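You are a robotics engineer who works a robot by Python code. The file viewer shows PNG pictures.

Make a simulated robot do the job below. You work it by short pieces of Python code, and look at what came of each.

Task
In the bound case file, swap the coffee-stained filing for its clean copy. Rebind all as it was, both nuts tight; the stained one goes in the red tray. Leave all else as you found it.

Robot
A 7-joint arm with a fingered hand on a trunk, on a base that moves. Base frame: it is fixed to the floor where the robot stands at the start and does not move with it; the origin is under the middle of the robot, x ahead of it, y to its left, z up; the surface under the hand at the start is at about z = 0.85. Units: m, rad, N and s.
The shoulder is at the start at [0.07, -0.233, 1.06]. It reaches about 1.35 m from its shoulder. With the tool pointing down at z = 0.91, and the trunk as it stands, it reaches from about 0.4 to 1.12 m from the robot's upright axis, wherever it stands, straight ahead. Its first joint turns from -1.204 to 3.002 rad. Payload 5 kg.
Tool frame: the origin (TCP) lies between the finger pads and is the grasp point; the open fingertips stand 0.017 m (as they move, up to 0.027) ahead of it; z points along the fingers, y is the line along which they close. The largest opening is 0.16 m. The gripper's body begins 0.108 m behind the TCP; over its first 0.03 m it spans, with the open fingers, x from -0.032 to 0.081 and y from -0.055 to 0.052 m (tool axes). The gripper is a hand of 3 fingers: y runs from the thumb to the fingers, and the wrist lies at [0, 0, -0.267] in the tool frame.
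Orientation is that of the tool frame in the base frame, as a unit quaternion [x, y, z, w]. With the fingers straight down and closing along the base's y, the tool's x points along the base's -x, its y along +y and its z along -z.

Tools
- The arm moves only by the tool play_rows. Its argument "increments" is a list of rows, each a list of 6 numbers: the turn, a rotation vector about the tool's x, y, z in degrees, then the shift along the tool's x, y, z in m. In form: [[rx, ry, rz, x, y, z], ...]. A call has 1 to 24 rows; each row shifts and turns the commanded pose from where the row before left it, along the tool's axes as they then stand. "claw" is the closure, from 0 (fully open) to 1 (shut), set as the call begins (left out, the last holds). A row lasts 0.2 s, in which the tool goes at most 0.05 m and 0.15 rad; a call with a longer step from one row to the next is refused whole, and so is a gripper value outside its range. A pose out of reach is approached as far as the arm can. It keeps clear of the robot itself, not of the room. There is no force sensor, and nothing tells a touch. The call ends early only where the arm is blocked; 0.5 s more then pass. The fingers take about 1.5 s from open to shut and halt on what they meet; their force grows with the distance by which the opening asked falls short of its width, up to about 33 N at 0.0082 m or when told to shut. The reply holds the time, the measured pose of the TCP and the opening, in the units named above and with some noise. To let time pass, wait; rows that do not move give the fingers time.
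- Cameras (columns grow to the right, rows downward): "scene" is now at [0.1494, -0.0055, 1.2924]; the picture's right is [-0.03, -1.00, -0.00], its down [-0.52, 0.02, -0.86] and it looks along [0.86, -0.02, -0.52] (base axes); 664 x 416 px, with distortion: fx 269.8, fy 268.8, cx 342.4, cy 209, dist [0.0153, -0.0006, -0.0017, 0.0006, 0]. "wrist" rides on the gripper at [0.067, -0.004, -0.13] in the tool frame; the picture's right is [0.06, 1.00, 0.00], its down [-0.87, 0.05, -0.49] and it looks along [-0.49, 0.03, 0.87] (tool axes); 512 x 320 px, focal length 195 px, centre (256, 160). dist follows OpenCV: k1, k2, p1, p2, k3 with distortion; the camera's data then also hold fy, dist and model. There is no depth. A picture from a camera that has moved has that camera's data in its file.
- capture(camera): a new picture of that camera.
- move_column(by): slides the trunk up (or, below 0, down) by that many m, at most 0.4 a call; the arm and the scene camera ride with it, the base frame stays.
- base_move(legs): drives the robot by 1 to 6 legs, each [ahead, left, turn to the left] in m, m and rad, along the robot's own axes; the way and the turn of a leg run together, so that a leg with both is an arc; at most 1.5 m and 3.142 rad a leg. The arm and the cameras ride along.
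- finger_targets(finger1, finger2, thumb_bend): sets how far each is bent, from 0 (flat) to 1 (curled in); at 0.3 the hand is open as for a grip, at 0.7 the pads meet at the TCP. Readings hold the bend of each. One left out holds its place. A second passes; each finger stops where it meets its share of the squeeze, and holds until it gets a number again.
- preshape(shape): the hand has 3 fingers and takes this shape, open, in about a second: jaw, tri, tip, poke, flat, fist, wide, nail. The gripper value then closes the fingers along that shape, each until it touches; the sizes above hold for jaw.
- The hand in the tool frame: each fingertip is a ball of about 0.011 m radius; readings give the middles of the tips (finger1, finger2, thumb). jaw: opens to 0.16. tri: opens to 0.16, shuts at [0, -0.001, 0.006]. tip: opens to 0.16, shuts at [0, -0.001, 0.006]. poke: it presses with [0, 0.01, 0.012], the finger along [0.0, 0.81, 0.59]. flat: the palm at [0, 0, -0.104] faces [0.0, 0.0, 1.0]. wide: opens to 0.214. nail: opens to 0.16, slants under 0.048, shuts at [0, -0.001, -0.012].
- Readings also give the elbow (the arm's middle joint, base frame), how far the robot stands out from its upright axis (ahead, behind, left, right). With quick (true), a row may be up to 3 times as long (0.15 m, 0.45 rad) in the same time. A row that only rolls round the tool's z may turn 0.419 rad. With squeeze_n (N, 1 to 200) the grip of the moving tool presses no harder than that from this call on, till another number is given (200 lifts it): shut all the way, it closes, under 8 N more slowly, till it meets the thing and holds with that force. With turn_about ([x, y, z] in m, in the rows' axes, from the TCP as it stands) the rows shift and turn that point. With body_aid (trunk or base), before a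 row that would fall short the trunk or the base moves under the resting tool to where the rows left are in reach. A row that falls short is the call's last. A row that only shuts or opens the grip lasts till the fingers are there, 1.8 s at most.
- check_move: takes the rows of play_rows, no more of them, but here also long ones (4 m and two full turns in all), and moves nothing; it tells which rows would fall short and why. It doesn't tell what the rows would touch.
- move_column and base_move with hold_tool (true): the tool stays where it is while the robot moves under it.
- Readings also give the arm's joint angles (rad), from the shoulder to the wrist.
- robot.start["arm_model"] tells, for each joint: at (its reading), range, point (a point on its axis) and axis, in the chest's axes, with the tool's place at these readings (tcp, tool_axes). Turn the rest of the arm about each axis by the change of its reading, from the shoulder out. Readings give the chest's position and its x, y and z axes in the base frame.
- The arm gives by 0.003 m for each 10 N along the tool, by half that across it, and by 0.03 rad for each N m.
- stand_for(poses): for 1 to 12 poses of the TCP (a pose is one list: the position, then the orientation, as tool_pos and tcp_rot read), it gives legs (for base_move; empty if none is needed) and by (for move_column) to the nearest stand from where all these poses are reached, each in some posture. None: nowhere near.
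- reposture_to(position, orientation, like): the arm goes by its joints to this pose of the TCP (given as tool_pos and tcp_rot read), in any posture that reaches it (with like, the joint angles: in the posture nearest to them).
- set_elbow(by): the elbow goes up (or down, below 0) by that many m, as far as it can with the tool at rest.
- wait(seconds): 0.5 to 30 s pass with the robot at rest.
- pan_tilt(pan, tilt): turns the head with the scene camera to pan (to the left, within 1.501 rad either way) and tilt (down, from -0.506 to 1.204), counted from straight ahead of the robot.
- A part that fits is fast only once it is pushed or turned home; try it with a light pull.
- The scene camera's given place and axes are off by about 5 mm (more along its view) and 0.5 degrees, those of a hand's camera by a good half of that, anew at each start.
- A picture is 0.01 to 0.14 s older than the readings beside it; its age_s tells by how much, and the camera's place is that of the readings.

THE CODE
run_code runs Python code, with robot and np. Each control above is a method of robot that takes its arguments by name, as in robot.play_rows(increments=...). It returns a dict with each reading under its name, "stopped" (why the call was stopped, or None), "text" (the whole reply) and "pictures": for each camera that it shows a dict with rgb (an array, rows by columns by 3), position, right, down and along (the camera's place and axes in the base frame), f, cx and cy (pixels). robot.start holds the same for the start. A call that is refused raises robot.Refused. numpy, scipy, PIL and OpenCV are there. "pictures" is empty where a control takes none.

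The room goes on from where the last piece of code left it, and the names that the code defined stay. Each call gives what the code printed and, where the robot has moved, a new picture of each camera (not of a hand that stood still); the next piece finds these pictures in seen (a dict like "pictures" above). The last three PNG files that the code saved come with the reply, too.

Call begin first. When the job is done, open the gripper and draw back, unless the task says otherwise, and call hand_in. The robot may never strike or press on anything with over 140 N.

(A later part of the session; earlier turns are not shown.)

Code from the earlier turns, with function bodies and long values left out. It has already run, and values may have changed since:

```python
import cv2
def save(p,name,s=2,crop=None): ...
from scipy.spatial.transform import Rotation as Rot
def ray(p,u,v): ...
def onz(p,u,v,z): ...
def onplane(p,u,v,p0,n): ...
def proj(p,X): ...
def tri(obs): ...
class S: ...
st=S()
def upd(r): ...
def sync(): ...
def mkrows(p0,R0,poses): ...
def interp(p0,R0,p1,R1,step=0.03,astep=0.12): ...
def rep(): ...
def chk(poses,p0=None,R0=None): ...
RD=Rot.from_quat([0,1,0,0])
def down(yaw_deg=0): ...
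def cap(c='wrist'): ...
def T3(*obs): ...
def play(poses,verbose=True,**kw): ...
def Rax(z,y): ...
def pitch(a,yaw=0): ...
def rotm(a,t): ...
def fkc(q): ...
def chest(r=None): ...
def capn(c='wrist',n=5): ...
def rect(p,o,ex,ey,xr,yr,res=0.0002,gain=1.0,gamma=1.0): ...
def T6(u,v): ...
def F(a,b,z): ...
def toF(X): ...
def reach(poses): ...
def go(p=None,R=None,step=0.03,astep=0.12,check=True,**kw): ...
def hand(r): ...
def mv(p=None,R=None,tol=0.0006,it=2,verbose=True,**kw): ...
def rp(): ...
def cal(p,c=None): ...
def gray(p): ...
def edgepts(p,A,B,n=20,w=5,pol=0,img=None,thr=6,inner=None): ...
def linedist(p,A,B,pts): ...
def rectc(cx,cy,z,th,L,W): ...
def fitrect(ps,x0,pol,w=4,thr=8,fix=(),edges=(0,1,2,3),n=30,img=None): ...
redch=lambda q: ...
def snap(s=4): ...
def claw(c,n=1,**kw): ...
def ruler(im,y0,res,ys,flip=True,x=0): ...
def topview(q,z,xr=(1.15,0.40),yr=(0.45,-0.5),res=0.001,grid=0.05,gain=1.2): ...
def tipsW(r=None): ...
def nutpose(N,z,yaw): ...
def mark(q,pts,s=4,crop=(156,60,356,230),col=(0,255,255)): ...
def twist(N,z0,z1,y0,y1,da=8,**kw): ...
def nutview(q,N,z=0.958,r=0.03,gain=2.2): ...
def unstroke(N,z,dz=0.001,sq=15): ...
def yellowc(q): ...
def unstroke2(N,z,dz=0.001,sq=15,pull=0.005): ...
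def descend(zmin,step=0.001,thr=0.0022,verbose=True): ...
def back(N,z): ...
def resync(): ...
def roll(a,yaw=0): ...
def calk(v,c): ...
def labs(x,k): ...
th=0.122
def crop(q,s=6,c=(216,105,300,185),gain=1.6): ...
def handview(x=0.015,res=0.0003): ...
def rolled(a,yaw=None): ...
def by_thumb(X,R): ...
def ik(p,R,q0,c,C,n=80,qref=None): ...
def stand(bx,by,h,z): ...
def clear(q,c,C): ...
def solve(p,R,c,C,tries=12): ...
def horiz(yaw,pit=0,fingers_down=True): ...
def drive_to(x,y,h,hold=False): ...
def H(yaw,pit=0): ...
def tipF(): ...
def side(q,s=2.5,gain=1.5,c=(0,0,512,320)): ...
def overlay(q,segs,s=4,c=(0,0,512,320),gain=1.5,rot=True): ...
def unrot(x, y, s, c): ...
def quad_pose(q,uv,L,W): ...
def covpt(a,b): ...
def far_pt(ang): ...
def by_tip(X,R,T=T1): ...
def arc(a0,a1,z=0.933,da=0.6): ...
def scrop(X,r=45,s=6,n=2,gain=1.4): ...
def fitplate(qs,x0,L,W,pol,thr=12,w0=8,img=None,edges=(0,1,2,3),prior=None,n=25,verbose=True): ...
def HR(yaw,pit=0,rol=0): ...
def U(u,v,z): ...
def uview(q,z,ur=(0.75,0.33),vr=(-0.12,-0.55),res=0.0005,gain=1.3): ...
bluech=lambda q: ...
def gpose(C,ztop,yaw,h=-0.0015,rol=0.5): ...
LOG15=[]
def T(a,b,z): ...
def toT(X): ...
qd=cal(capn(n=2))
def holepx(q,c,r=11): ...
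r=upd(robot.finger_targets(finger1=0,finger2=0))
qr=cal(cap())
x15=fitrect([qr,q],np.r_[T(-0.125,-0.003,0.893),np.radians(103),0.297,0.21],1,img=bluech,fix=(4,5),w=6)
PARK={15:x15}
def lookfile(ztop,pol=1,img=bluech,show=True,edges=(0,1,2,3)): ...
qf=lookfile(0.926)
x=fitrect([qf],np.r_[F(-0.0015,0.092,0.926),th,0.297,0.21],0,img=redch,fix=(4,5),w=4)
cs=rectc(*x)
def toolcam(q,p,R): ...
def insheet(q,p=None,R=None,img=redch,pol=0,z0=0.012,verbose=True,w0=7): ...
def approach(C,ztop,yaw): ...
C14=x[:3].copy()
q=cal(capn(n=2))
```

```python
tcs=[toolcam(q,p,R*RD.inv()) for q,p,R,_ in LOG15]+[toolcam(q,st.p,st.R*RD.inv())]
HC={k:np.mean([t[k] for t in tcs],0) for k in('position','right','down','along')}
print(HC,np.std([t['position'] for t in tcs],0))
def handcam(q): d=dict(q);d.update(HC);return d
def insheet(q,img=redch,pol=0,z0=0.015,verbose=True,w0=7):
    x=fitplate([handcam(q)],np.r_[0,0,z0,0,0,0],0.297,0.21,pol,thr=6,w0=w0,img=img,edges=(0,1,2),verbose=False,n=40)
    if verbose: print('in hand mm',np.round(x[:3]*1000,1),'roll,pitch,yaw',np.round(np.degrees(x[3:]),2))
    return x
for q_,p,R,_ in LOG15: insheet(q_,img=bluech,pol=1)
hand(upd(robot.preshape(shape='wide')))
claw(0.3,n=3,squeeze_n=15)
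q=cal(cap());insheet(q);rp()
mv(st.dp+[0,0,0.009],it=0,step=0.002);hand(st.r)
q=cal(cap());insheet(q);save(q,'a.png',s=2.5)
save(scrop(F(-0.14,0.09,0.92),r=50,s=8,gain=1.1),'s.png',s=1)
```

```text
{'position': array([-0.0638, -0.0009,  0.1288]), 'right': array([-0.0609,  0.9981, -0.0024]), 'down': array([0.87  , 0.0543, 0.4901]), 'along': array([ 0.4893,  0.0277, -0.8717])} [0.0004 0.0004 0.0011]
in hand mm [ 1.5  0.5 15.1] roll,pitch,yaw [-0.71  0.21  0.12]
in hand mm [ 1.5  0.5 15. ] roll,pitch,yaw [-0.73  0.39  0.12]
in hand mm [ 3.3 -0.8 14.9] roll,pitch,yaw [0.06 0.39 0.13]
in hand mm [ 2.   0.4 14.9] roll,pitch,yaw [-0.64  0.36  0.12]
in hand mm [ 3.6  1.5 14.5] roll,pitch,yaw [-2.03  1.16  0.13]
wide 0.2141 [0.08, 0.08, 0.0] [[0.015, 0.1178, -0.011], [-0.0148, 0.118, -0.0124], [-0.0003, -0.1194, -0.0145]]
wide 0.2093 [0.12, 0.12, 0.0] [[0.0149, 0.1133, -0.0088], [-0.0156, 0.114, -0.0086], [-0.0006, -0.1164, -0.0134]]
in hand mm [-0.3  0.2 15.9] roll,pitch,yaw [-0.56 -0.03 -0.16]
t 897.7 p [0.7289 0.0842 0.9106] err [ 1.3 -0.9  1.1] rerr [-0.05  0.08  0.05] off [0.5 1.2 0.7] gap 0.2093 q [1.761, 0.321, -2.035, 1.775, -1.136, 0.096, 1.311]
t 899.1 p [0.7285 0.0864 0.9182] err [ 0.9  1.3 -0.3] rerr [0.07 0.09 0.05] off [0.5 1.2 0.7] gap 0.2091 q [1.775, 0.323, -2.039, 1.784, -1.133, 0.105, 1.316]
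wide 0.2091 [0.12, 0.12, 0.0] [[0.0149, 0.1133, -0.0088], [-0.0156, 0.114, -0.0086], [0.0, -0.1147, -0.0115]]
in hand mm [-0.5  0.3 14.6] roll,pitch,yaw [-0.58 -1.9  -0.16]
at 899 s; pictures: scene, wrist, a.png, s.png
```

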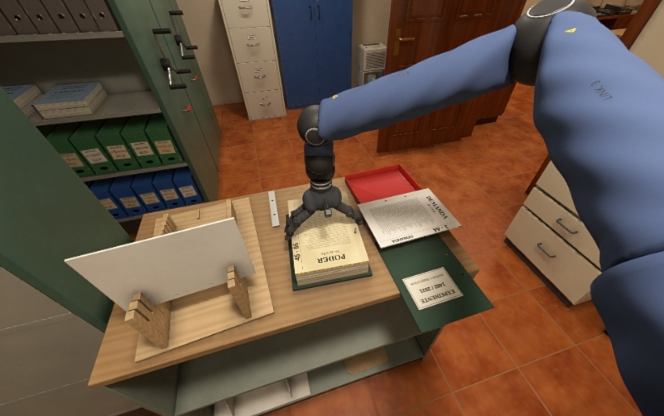

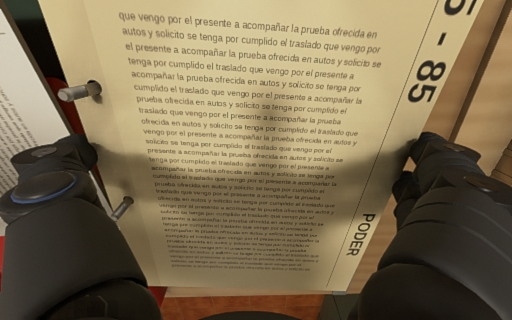

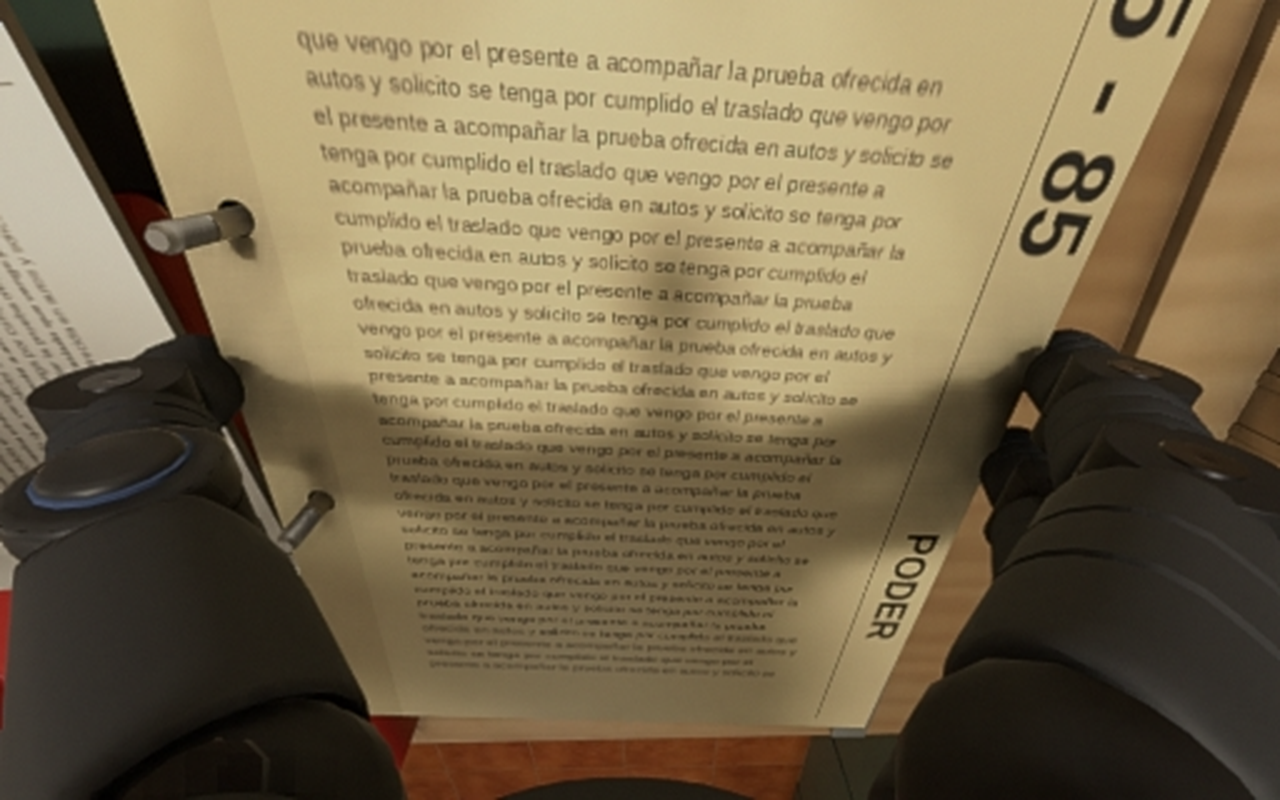

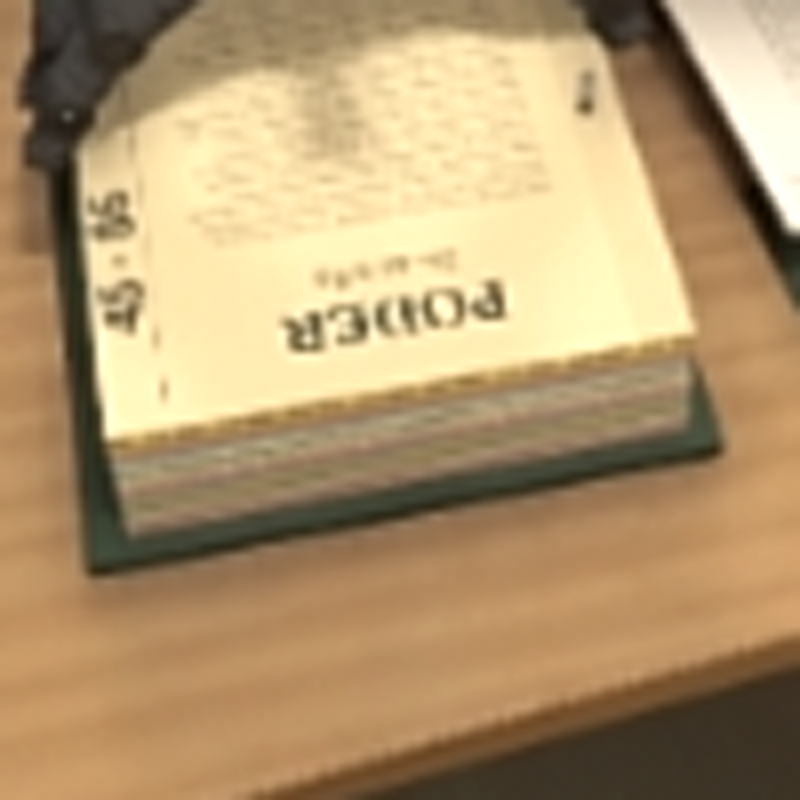

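```python
def lift_centered(z1,xy,dz=0.004,img=redch,pol=0,log=True):
    while st.dp[2]<z1-1e-6:
        e=np.r_[xy,0]-np.r_[st.p[:2],0]
        st.off=st.off+0.6*e
        mv(np.r_[xy,min(z1,st.dp[2]+dz)],it=0,step=0.004,verbose=False)
        if log:
            print(np.round(toF(st.p),4),end=' ');insheet(cal(cap()),img=img,pol=pol)
lift_centered(0.944,st.dp[:2].copy())
q=cal(cap());save(q,'a.png',s=2.5);hand(st.r)
save(scrop(F(-0.14,0.09,0.92),r=50,s=8,gain=1.1),'s.png',s=1)
```

```text
[0.0009 0.0919 0.9225] in hand mm [ 5.4 -3.6 13.8] roll,pitch,yaw [ 1.82 -0.52  0.03]
[0.0013 0.091  0.9253] in hand mm [ 3.1 -2.2 13.7] roll,pitch,yaw [ 0.98 -0.73 -0.15]
[-0.0008  0.0916  0.9288] in hand mm [11.4 -2.5 14.5] roll,pitch,yaw [ 0.33 -0.35  2.36]
[0.0016 0.093  0.9339] in hand mm [ 9.7 -1.8 13.5] roll,pitch,yaw [ 0.29 -0.66  1.82]
[-0.0004  0.0917  0.9385] in hand mm [13.3  3.3 15.9] roll,pitch,yaw [-0.54  0.44  0.19]
[0.0019 0.0912 0.9423] in hand mm [ 9.9  2.9 15. ] roll,pitch,yaw [-0.76  0.18 -0.13]
[0.0001 0.0916 0.9434] in hand mm [ 9.9  1.2 13.4] roll,pitch,yaw [-0.39 -0.43  0.57]
wide 0.208 [0.13, 0.12, 0.0] [[0.0154, 0.1129, -0.0073], [-0.0148, 0.1134, -0.0083], [0.0, -0.1162, -0.0117]]
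at 905 s; pictures: scene, wrist, a.png, s.png
```

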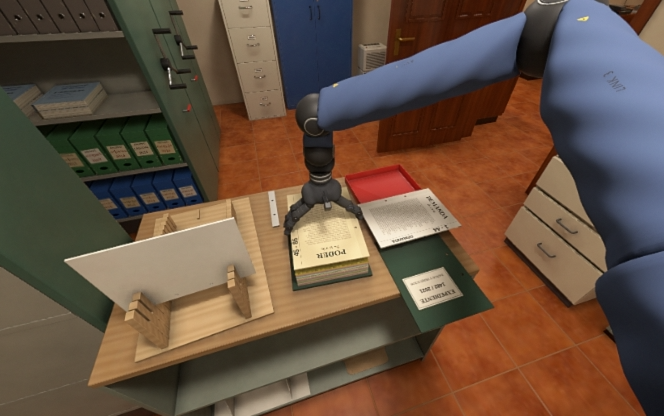

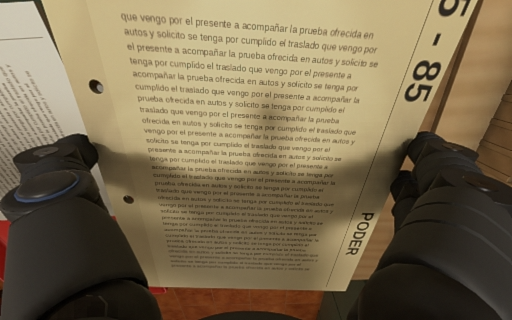

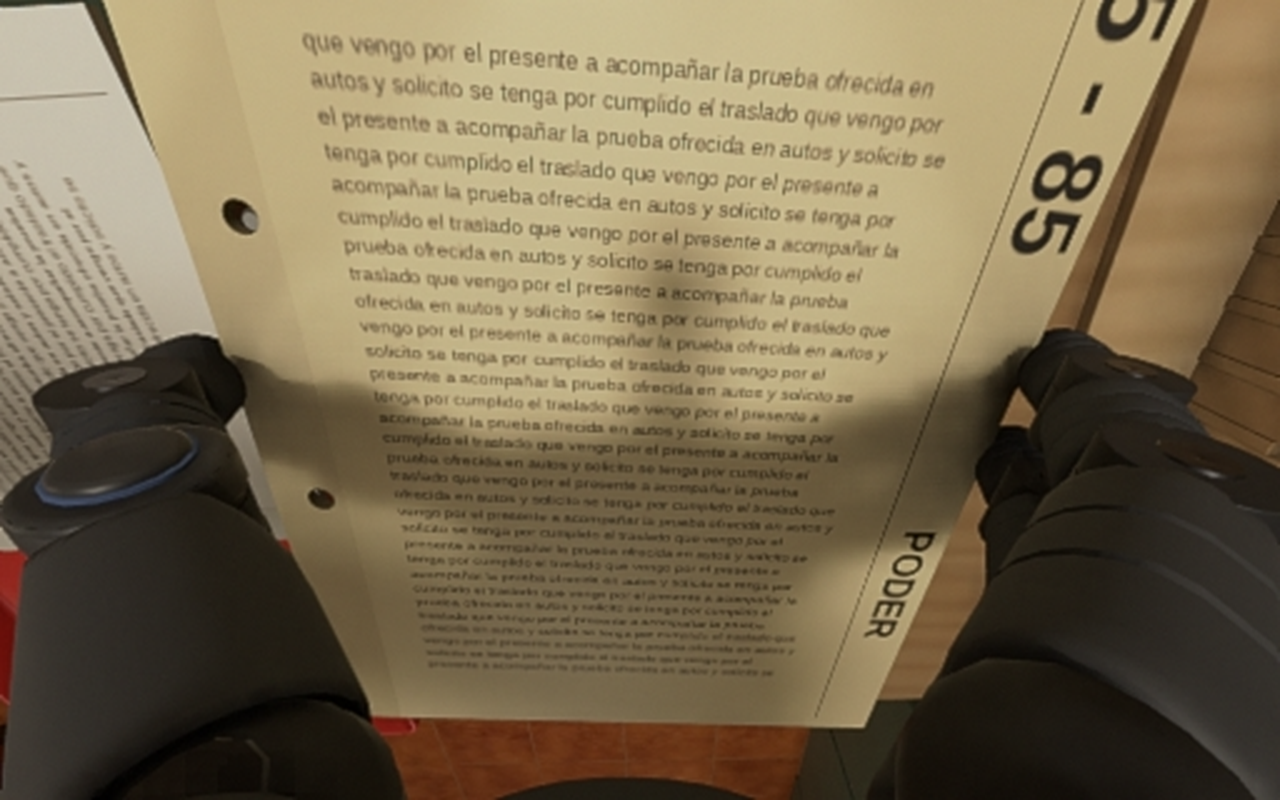

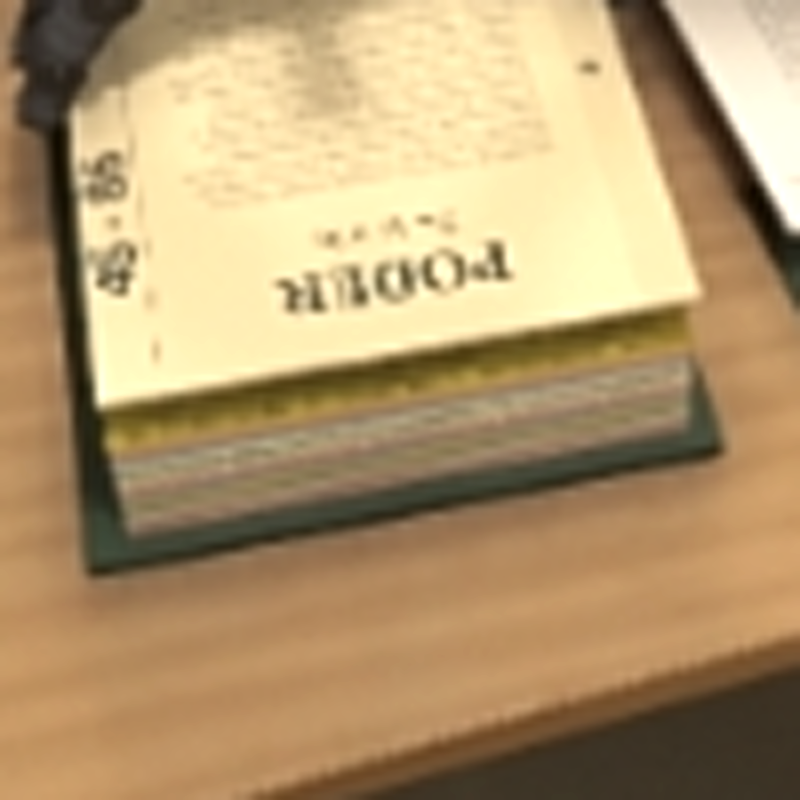

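```python
def plscore(q,x,img,L=0.297,W=0.21):
    obj=np.array([[-L/2,-W/2,0],[L/2,-W/2,0],[L/2,W/2,0],[-L/2,W/2,0]]);c=Rot.from_rotvec(x[3:]).apply(obj)+x[:3]
    g=img(q);n=0
    for i in range(3):
        o=edgepts(q,c[i],c[i+1],n=40,pol=0,w=1.5,inner=x[:3],thr=6,img=g)
        if len(o): n+=(abs(linedist(q,c[i],c[i+1],o))<0.5).sum()
    return n
def insheet(q,img=redch,pol=0,verbose=True,w0=6,pits=(0,-2,2,-4),z0s=(0.015,0.012)):
    h=handcam(q);best=None
    for z0 in z0s:
      for pt in pits:
        try: x=fitplate([h],np.r_[0,0,z0,np.radians([-0.6,pt,0])],0.297,0.21,pol,thr=6,w0=w0,img=img,edges=(0,1,2),verbose=False,n=40)
        except Exception: continue
        s=plscore(h,x,img)
        if best is None or s>best[0]: best=(s,x)
    s,x=best
    if verbose: print('in hand mm',np.round(x[:3]*1000,1),'roll,pitch,yaw',np.round(np.degrees(x[3:]),2),'n',s)
    return x
q14a=q
mv(st.dp+[0,0,0.022],it=0,step=0.01,verbose=False)
mv(T(-0.124,-0.002,0.965),rolled(0.5,60),it=0,step=0.03,astep=0.12,verbose=False)
mv(T(-0.124,-0.002,0.905),rolled(0.5,103),it=1,step=0.015,astep=0.12)
q=cal(cap());save(q,'a.png',s=2.5)
import time;t0=time.time()
insheet(q14a);xh=insheet(q);print(time.time()-t0)
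```

```text
t 910.8 p [ 0.7962 -0.2087  0.9041] err [-0.4  0.1 -0.9] rerr [ 0.15 -0.08 -0.09] off [-1.6 -0.5  0.6] gap 0.2066 q [1.836, 0.677, -2.204, 1.686, -1.093, 0.152, -0.82]
in hand mm [-0.   0.1 13. ] roll,pitch,yaw [-0.8  -2.6  -0.17] n 83
in hand mm [-1.1  0.1 12.4] roll,pitch,yaw [-0.88 -2.43 -0.41] n 80
4.740838527679443
at 911 s; pictures: scene, wrist, a.png
```

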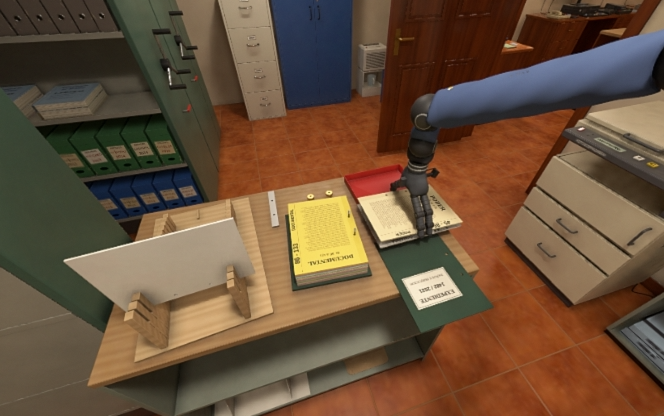

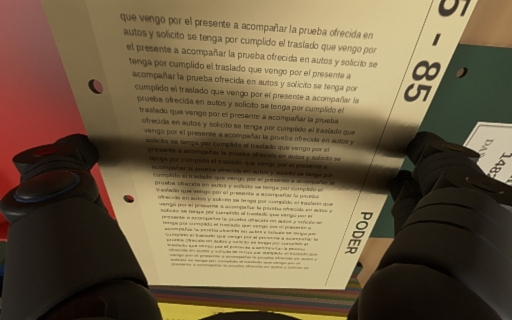

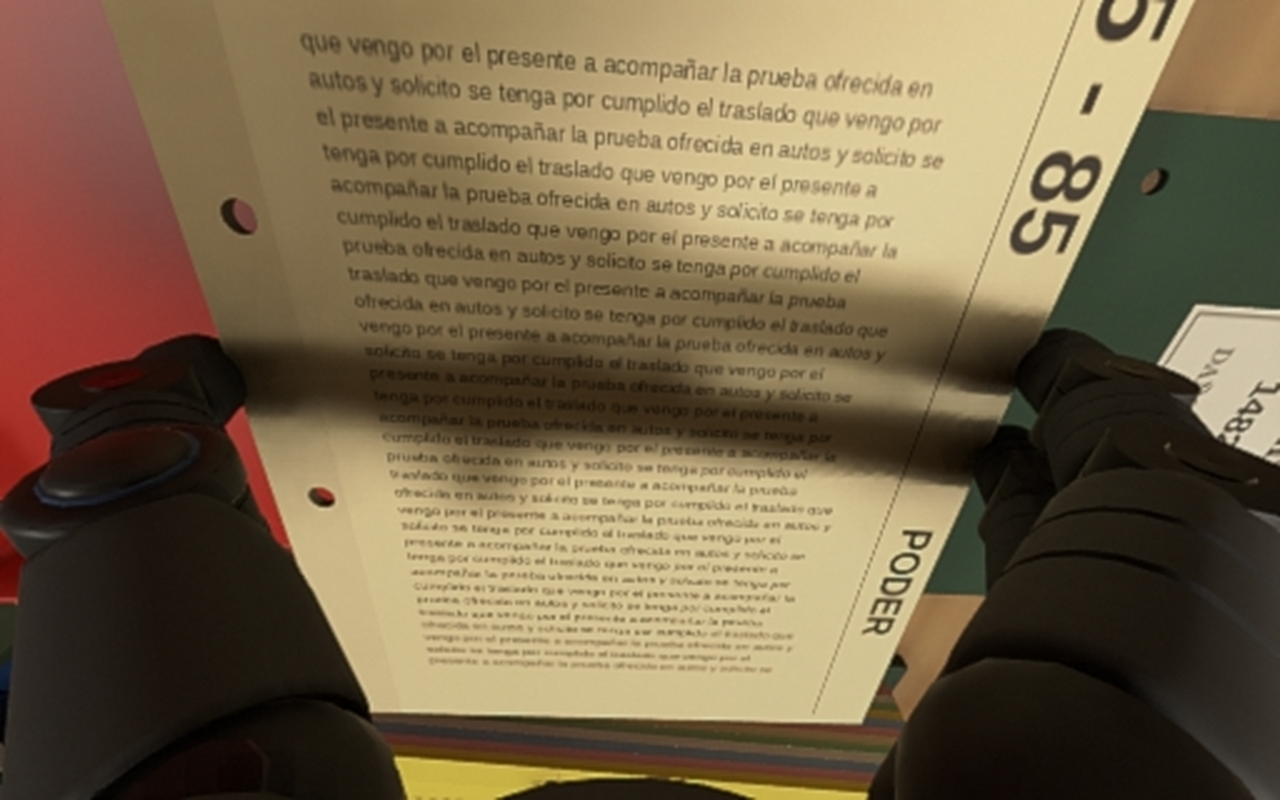

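```python
def handfor(xh,C,yaw,pit=0,rol=0):
    Rh=Rot.from_euler('ZYX',[yaw,pit,rol],degrees=True)*Rot.from_rotvec(xh[3:]).inv()
    return np.array(C)-Rh.apply(xh[:3]),Rh*RD
def release(up=0.02):
    claw(0.0,n=2)
    upd(robot.finger_targets(finger1=0,finger2=0))
    qr=cal(cap())
    p,R=st.dp.copy(),st.dR
    mv(p+R.apply([0,-0.002,0])+[0,0,0.004],it=0,step=0.004,verbose=False)
    mv(st.dp+[0,0,up],it=0,step=0.008,verbose=False)
    return qr
def park(xh,C,yaw):
    p,R=handfor(xh,C,yaw)
    mv(p+[0,0,0.005],R,it=1,step=0.008,verbose=False)
    mv(p-[0,0,0.0005],R,it=0,step=0.003)
    return release()
CB=np.r_[x15[:2],0]
qr=park(xh,CB+[0,0,0.8984],102.9)
mv(T(-0.125,-0.03,1.0),rolled(0.5,103),it=0,step=0.04,verbose=False)
q=cal(capn(n=2));save(q,'a.png',s=2.5)
x14=fitrect([qr,q],np.r_[CB[:2],0.8984,np.radians(103),0.297,0.21],0,img=redch,fix=(4,5),w=5);print(toT(x14[:3]));PARK[14]=x14
qf=lookfile(0.92,show=False);save(qf,'b.png',s=2.5)
x=fitrect([qf],np.r_[F(-0.0005,0.0915,0.922),th,0.297,0.21],0,img=redch,fix=(4,5),w=4);print(toF(x[:3]))
```

```text
t 913.1 p [ 0.7961 -0.2069  0.8857] err [0.  0.5 0.3] rerr [-0.23 -0.14  0.02] off [-0.3 -0.4 -0.2] gap 0.2066 q [1.813, 0.646, -2.217, 1.676, -1.1, 0.113, -0.81]
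wide 0.2135 [0.08, 0.08, 0.0] [[0.0142, 0.1178, -0.0107], [-0.0151, 0.1183, -0.0112], [-0.0007, -0.1183, -0.0145]]
fit [ 0.7976 -0.2064  0.8968  1.8006  0.297   0.21  ] deg 103.17 med 0.3 159
[-0.1225  0.0002  0.8968]
fit [0.7272 0.0844 0.922  0.1145 0.297  0.21  ] deg 6.56 med 0.01 81
[0.0002 0.091  0.922 ]
at 921 s; pictures: scene, wrist, a.png, b.png
```

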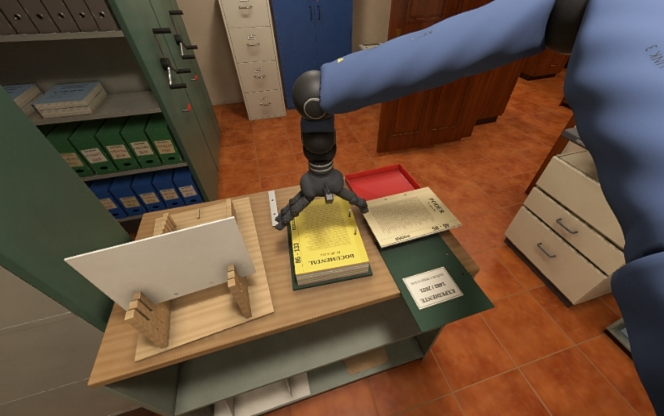

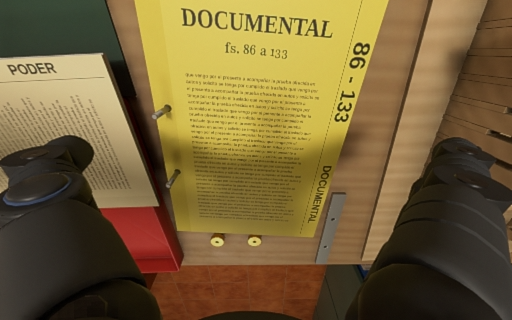

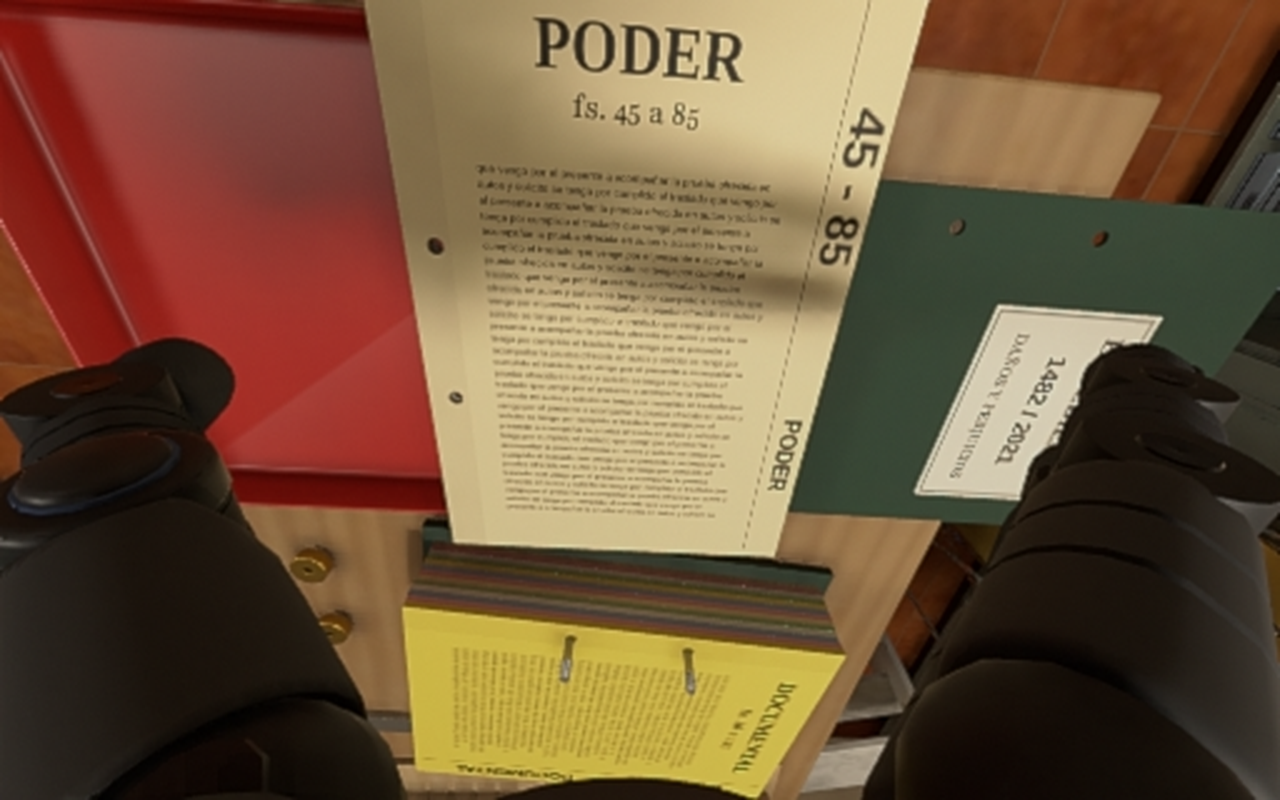

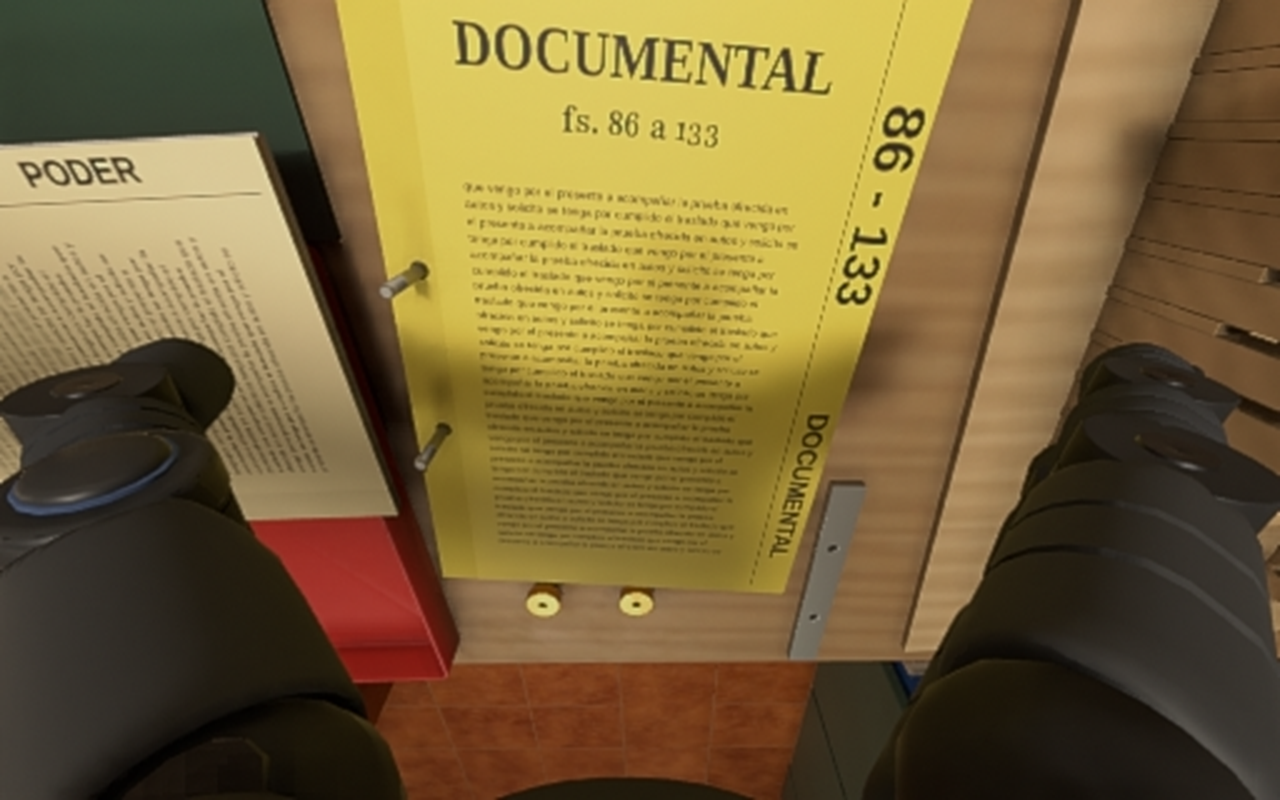

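```python
def grip(C,ztop,yaw,img=redch,pol=0,zt=0.0155):
    approach(C,ztop,yaw)
    q=cal(capn(n=2));xh=insheet(q,img=img,pol=pol,pits=(0,),z0s=(0.015,))
    upd(robot.preshape(shape='wide'))
    claw(0.3,n=3,squeeze_n=15)
    return xh
def liftoff(z1=0.945,img=redch,pol=0):
    xy=st.dp[:2].copy();qs=[]
    while st.dp[2]<z1-1e-6:
        e=np.r_[xy,0]-np.r_[st.p[:2],0]
        st.off=st.off+0.5*e
        mv(np.r_[xy,min(z1,st.dp[2]+0.006)],it=0,step=0.003,verbose=False)
        qs.append((cal(cap()),st.p.copy(),st.R))
    print([np.round(toF(p)*1000,1).tolist() for q,p,R in qs]);hand(st.r)
    return qs
C13=x[:3].copy()
grip(C13,0.9172,6.7)
L13=liftoff()
save(np.hstack([crop(q,s=2.5,c=(40,50,160,240),gain=1.3) for q,_,_ in L13]),'a.png',s=1)
save(scrop(F(-0.14,0.09,0.92),r=50,s=8,gain=1.1),'s.png',s=1)
```

```text
t 925.2 p [0.7274 0.0864 0.9054] err [0.3 1.4 0.9] rerr [ 0.2  -0.13  0.07] off [-1.2  1.4  1.5] gap 0.2302 q [1.765, 0.323, -2.042, 1.782, -1.122, 0.093, 1.312]
in hand mm [ 0.6  0.1 17. ] roll,pitch,yaw [-0.92  0.11 -0.25] n 71
wide 0.2033 [0.14, 0.14, 0.0] [[0.0143, 0.1112, -0.0078], [-0.0149, 0.1111, -0.0074], [0.0, -0.1141, -0.0108]]
[[1.3, 92.7, 911.3], [-0.2, 90.2, 918.5], [0.3, 93.3, 922.6], [-0.4, 92.4, 930.1], [1.7, 90.0, 938.4], [-0.2, 93.5, 940.9], [-0.2, 92.1, 946.3]]
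wide 0.1501 [0.32, 0.33, 0.32] [[0.0154, 0.0859, 0.0061], [-0.0156, 0.0866, 0.0057], [-0.0003, -0.0861, 0.0046]]
at 935 s; pictures: scene, wrist, s.png
```

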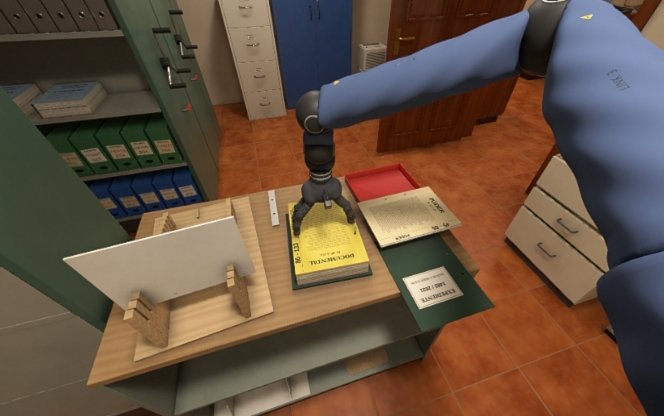

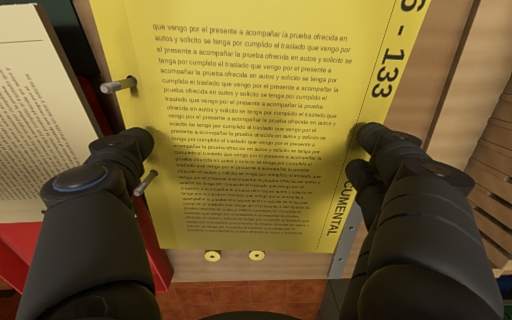

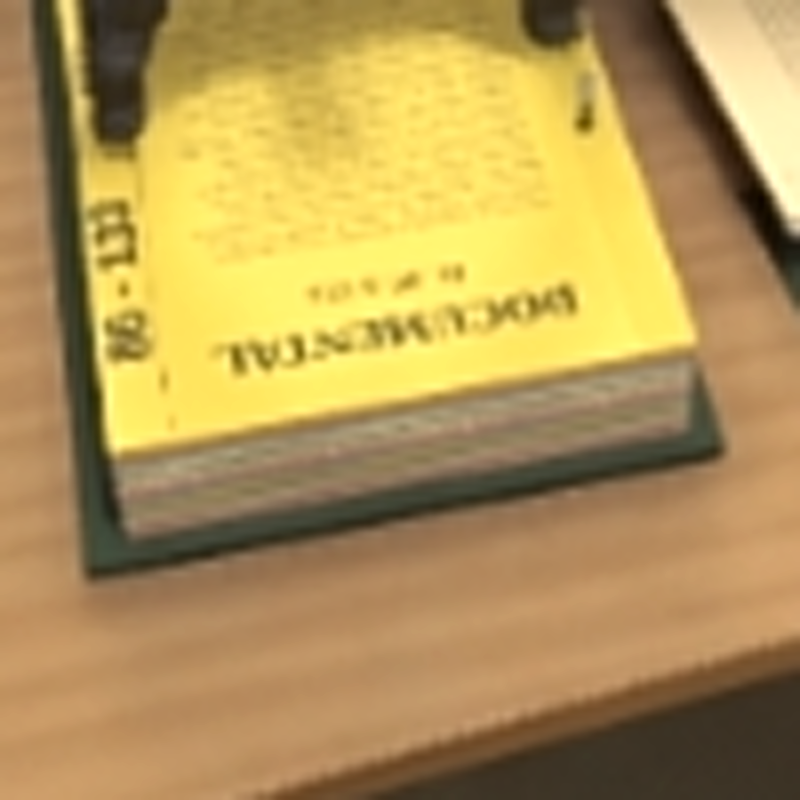

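```python
save(np.vstack([np.hstack([crop(L13[i][0],s=1.5,c=(0,0,512,320),gain=1.2) for i in r]) for r in((0,1),(2,3))]),'a.png',s=1)
for q,p,R in L13[:4]: print(p,end=' ');insheet(q,pits=(0,),z0s=(0.015,0.009,0.003))
```

```text
[0.728  0.0862 0.9113] in hand mm [-0.5  0.1 11.2] roll,pitch,yaw [-0.88  0.07  0.14] n 71
[0.7268 0.0835 0.9185] in hand mm [-0.3  1.6  3.9] roll,pitch,yaw [-1.48  0.06  0.08] n 80
[0.7269 0.0866 0.9226] in hand mm [-0.4 -0.7 -1.3] roll,pitch,yaw [-0.83  0.07  0.1 ] n 84
[0.7264 0.0857 0.9301] in hand mm [20.6  2.4  4.3] roll,pitch,yaw [-1.94 -1.66  1.87] n 67
at 935 s; pictures: a.png
```

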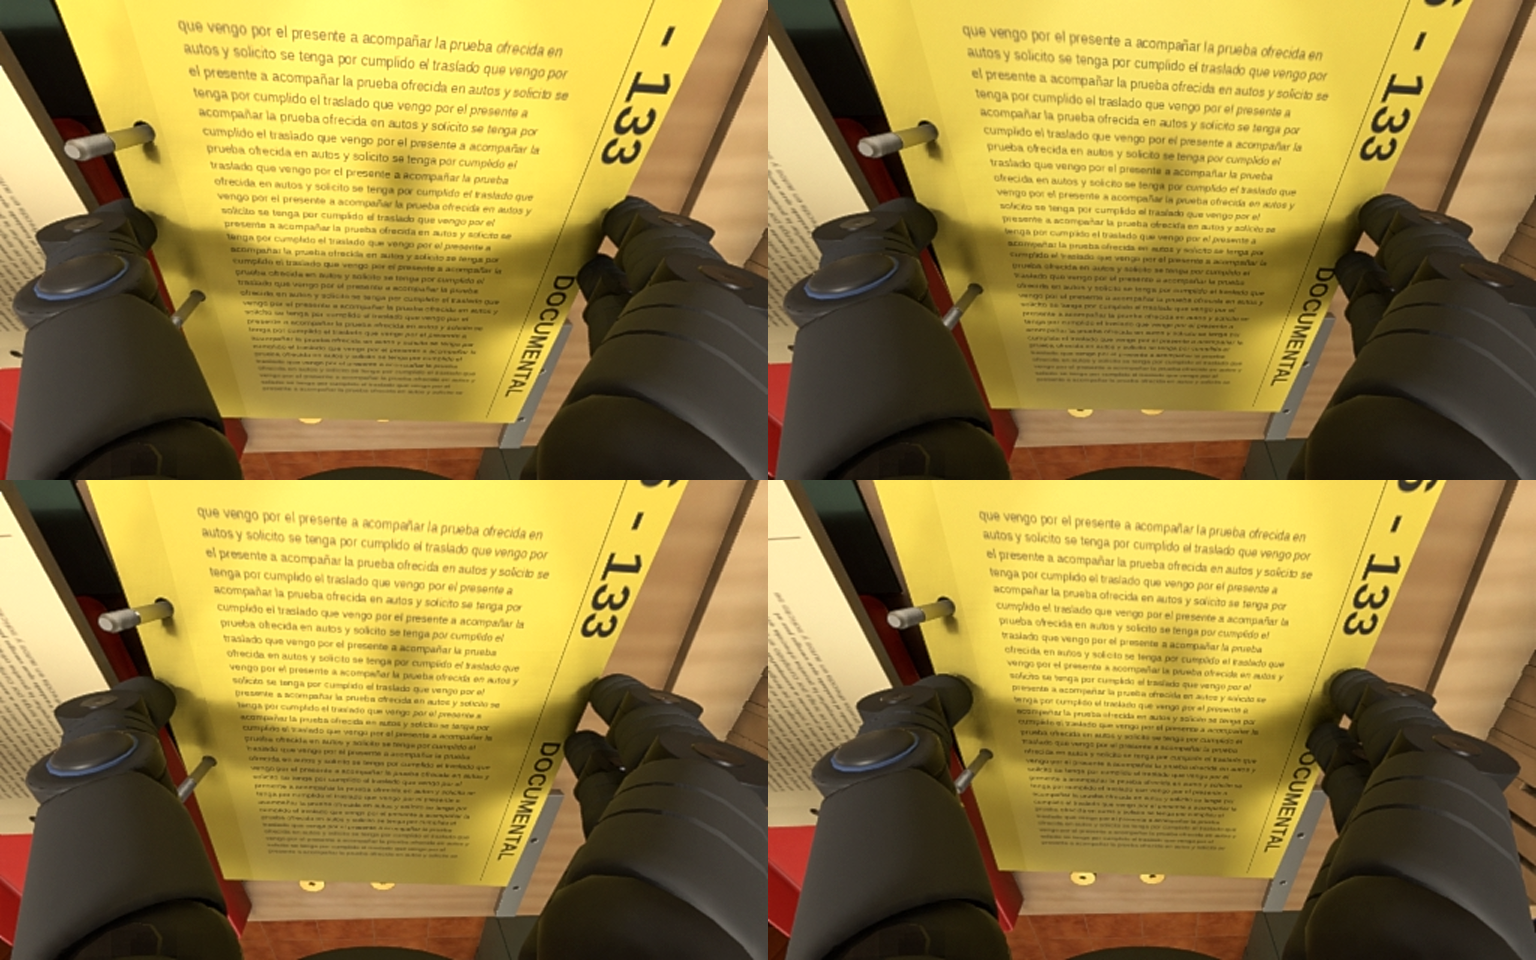

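```python
upd(robot.preshape(shape='wide'));hand(upd(robot.finger_targets(finger1=0,finger2=0)))
st.off=np.array([-0.0005,0.0,0.0007])
approach(C13,0.9185,6.7)
q0=cal(capn(n=2));xh=insheet(q0,pits=(0,),z0s=(0.015,))
hand(upd(robot.preshape(shape='wide')));q1=cal(cap())
claw(0.3,n=1,squeeze_n=15);rp();q2=cal(cap())
claw(0.3,n=2);rp();q3=cal(cap())
insheet(q3,pits=(0,),z0s=(0.015,))
save(np.vstack([np.hstack([crop(q,s=1.5,c=(0,0,512,320),gain=1.2) for q in r]) for r in((q0,q1),(q2,q3))]),'a.png',s=1)
```

```text
fingers 0.2294 [0.01, 0.02, 0.0] [[0.015, 0.1255, -0.0152], [-0.0149, 0.124, -0.0139], [-0.0002, -0.1191, -0.0151]]
t 941.0 p [0.7261 0.0837 0.9051] err [-1.  -1.3 -0.7] rerr [ 0.19 -0.02 -0.05] off [-2.1 -0.9  0.9] gap 0.2304 q [1.758, 0.326, -2.035, 1.782, -1.133, 0.087, 1.314]
in hand mm [ 0.5  1.9 16.1] roll,pitch,yaw [-0.78  0.03  0.36] n 82
wide 0.2138 [0.07, 0.07, 0.0] [[0.0161, 0.1183, -0.0106], [-0.0152, 0.1194, -0.0109], [-0.0002, -0.1191, -0.0151]]
wide 0.2076 [0.12, 0.12, 0.0] [[0.0154, 0.1124, -0.0081], [-0.0146, 0.1128, -0.0082], [0.0, -0.1126, -0.0105]]
t 943.0 p [0.7262 0.0836 0.9053] err [-0.9 -1.4 -0.5] rerr [ 0.19 -0.02 -0.05] off [-2.1 -0.9  0.9] gap 0.2076 q [1.758, 0.326, -2.035, 1.782, -1.133, 0.089, 1.312]
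wide 0.2077 [0.11, 0.11, 0.0] [[0.015, 0.1153, -0.0088], [-0.0149, 0.1152, -0.0094], [0.0, -0.1126, -0.0105]]
t 943.8 p [0.7252 0.0846 0.9054] err [-1.9 -0.4 -0.4] rerr [ 0.19 -0.02  0.07] off [-2.1 -0.9  0.9] gap 0.2077 q [1.756, 0.328, -2.035, 1.782, -1.131, 0.087, 1.311]
in hand mm [-1.   1.  16.2] roll,pitch,yaw [-0.59 -0.75  0.96] n 39
at 944 s; pictures: scene, wrist, a.png
```

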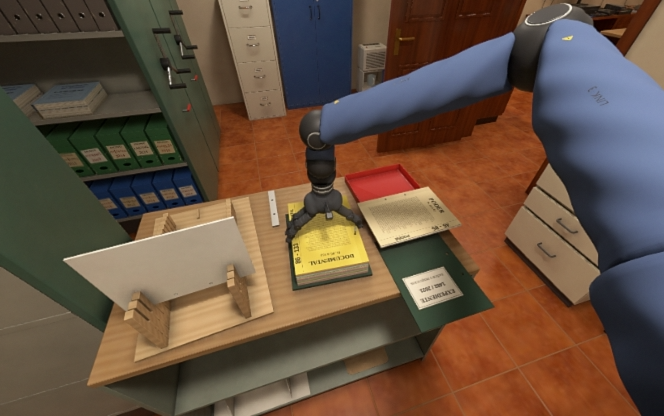

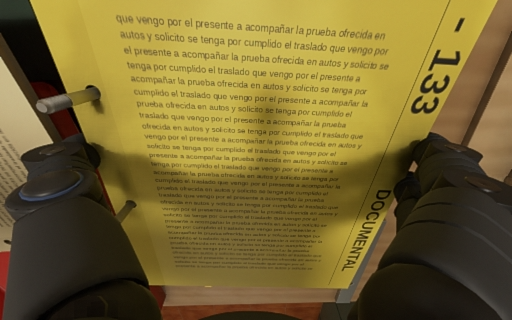

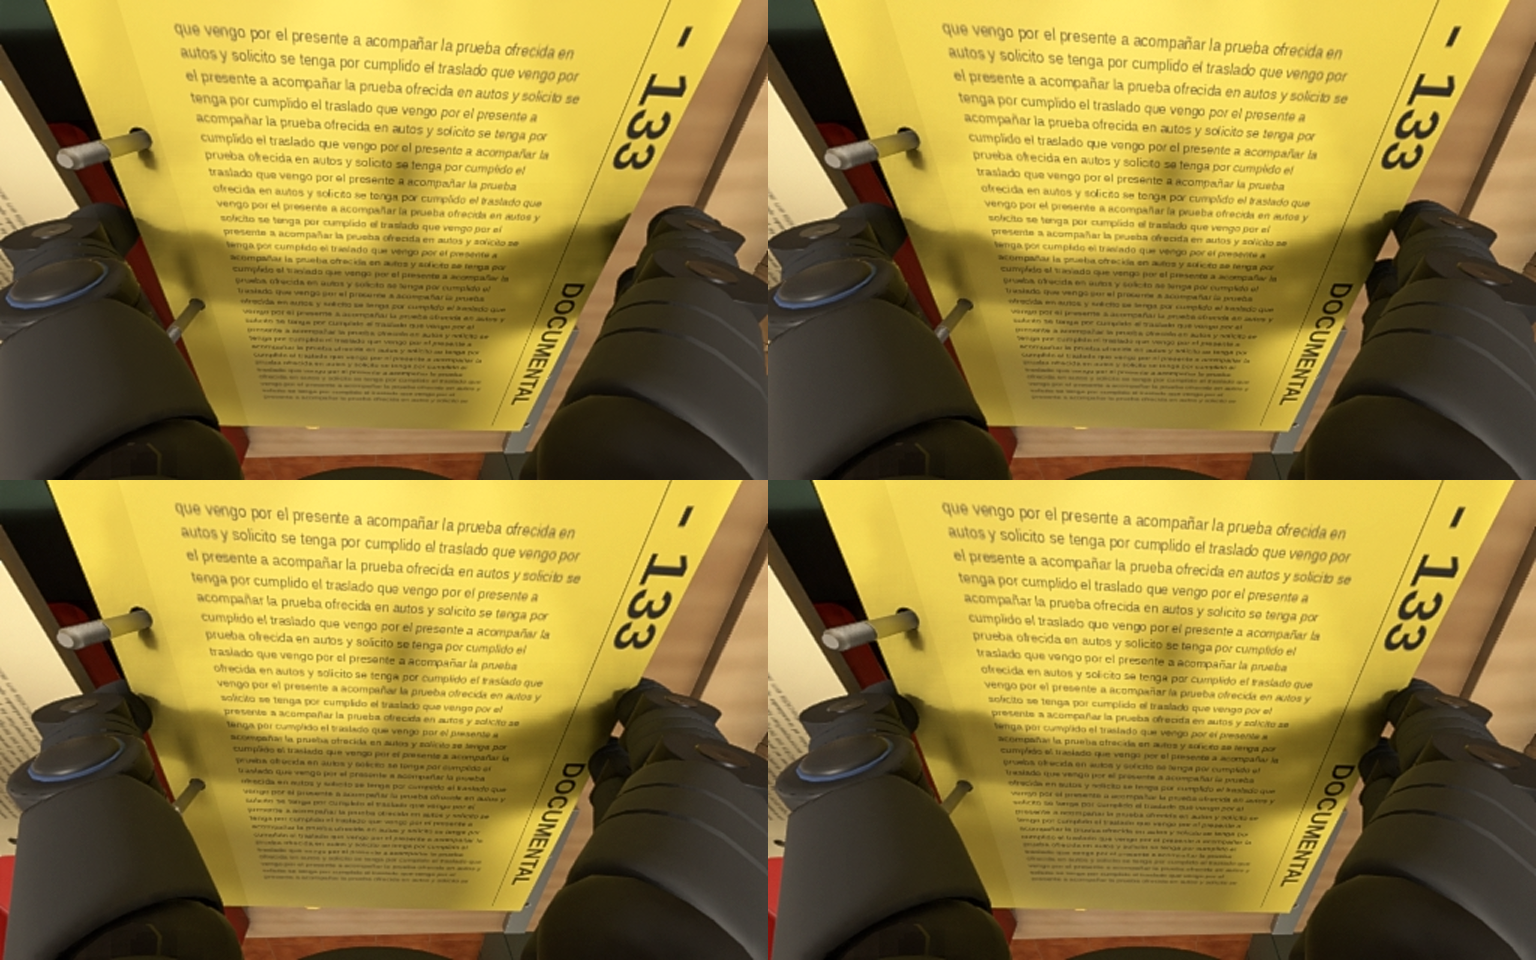

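```python
for i in range(2):
    mv(st.dp+[0,0,0.003],it=0,step=0.001);hand(st.r)
    q=cal(cap());insheet(q,pits=(0,),z0s=(0.0145,))
save(q,'a.png',s=2.5)
```

```text
t 944.8 p [0.7269 0.0832 0.9088] err [-0.2 -1.8 -0. ] rerr [ 0.18  0.1  -0.05] off [-2.1 -0.9  0.9] gap 0.2063 q [1.761, 0.328, -2.033, 1.785, -1.136, 0.091, 1.314]
wide 0.2063 [0.12, 0.12, 0.0] [[0.0149, 0.1139, -0.0087], [-0.0148, 0.1122, -0.0083], [0.0001, -0.1117, -0.0089]]
in hand mm [ 0.5  2.5 12.8] roll,pitch,yaw [-0.77  0.01  0.34] n 71
t 945.9 p [0.7262 0.0831 0.912 ] err [-0.9 -1.9  0.2] rerr [ 0.07  0.09 -0.05] off [-2.1 -0.9  0.9] gap 0.1989 q [1.765, 0.326, -2.03, 1.785, -1.14, 0.094, 1.316]
wide 0.1989 [0.14, 0.14, 0.01] [[0.0155, 0.1112, -0.0066], [-0.0151, 0.1118, -0.0072], [-0.0001, -0.1099, -0.008]]
in hand mm [ 2.4 -1.4 11.9] roll,pitch,yaw [0.14 1.39 1.59] n 53
at 946 s; pictures: scene, wrist, a.png
```

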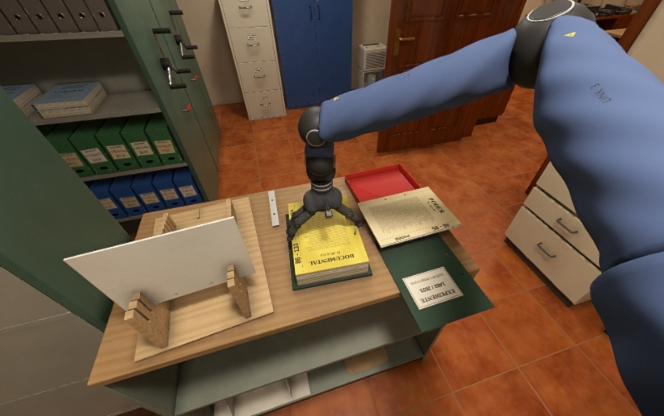

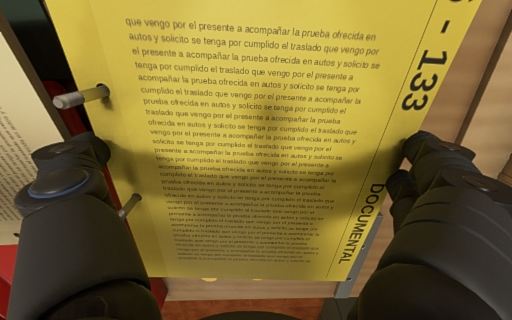

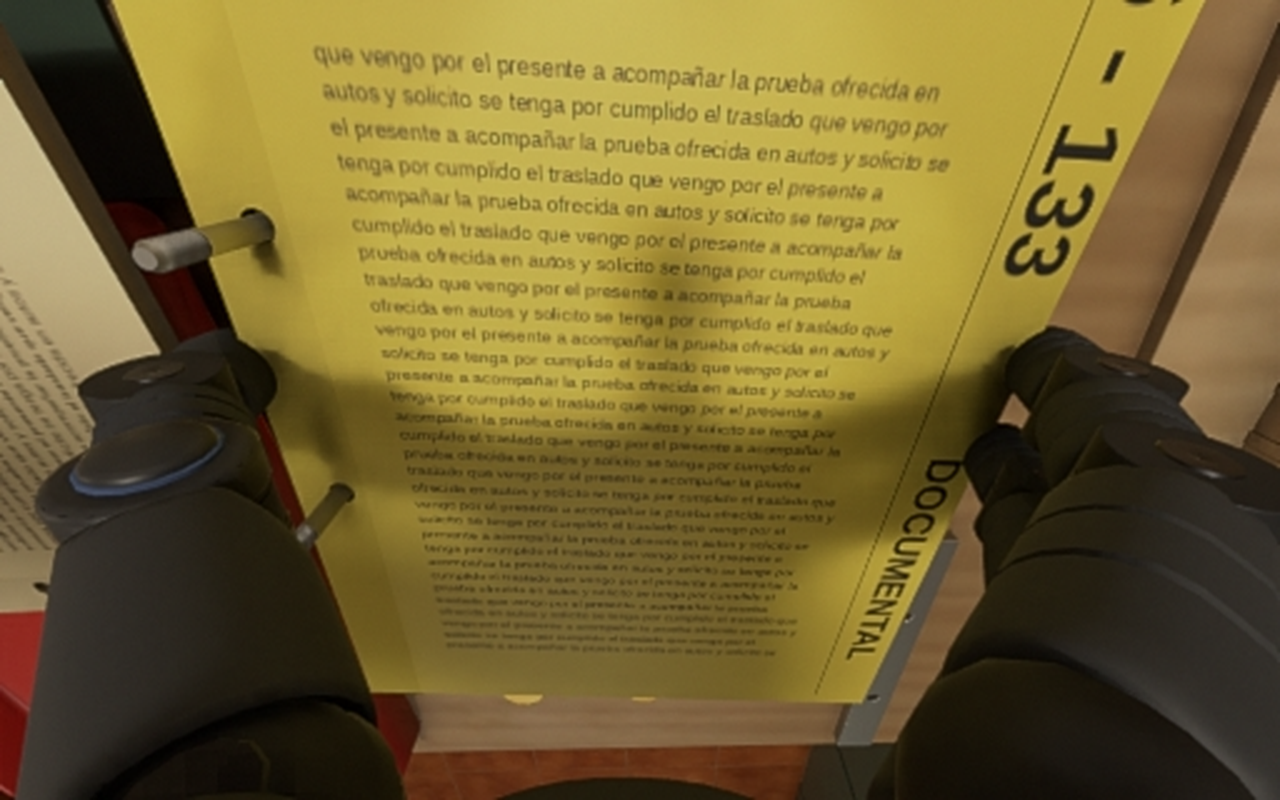

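```python
tips_last=np.array(st.r['fingertips']);qlast=q
upd(robot.preshape(shape='wide'))
def ballov(q,tips,c,s=8,gain=2.5):
    h=handcam(q);im=(np.clip(crop(q,s=s,c=c,gain=1.0)/255.*gain,0,1)**0.6*255).astype(np.uint8).copy()
    for t in tips:
        X=RD.apply(t);d=X-h['position'];d/=np.linalg.norm(d);a=np.cross(d,[0,0,1.]);a/=np.linalg.norm(a);b=np.cross(d,a)
        ps=[X+0.011*(np.cos(w)*a+np.sin(w)*b) for w in np.linspace(0,6.29,40)]
        uv=((proj(h,ps)-[c[0],c[1]]+.5)*s-.5).round().astype(np.int32);cv2.polylines(im,[uv],True,(0,255,255),1)
    return im
A=np.hstack([ballov(qlast,tips_last,(20,110,130,200),gain=1.3),ballov(qlast,tips_last,(370,110,480,200),gain=1.3)])
B=np.hstack([ballov(LOG15[0][0],LOG15[0][3],(20,110,130,200),gain=1.3),ballov(LOG15[0][0],LOG15[0][3],(370,110,480,200),gain=1.3)])
save(np.vstack([A,B]),'a.png',s=0.9)
```

```text
at 947 s; pictures: scene, wrist, a.png
```

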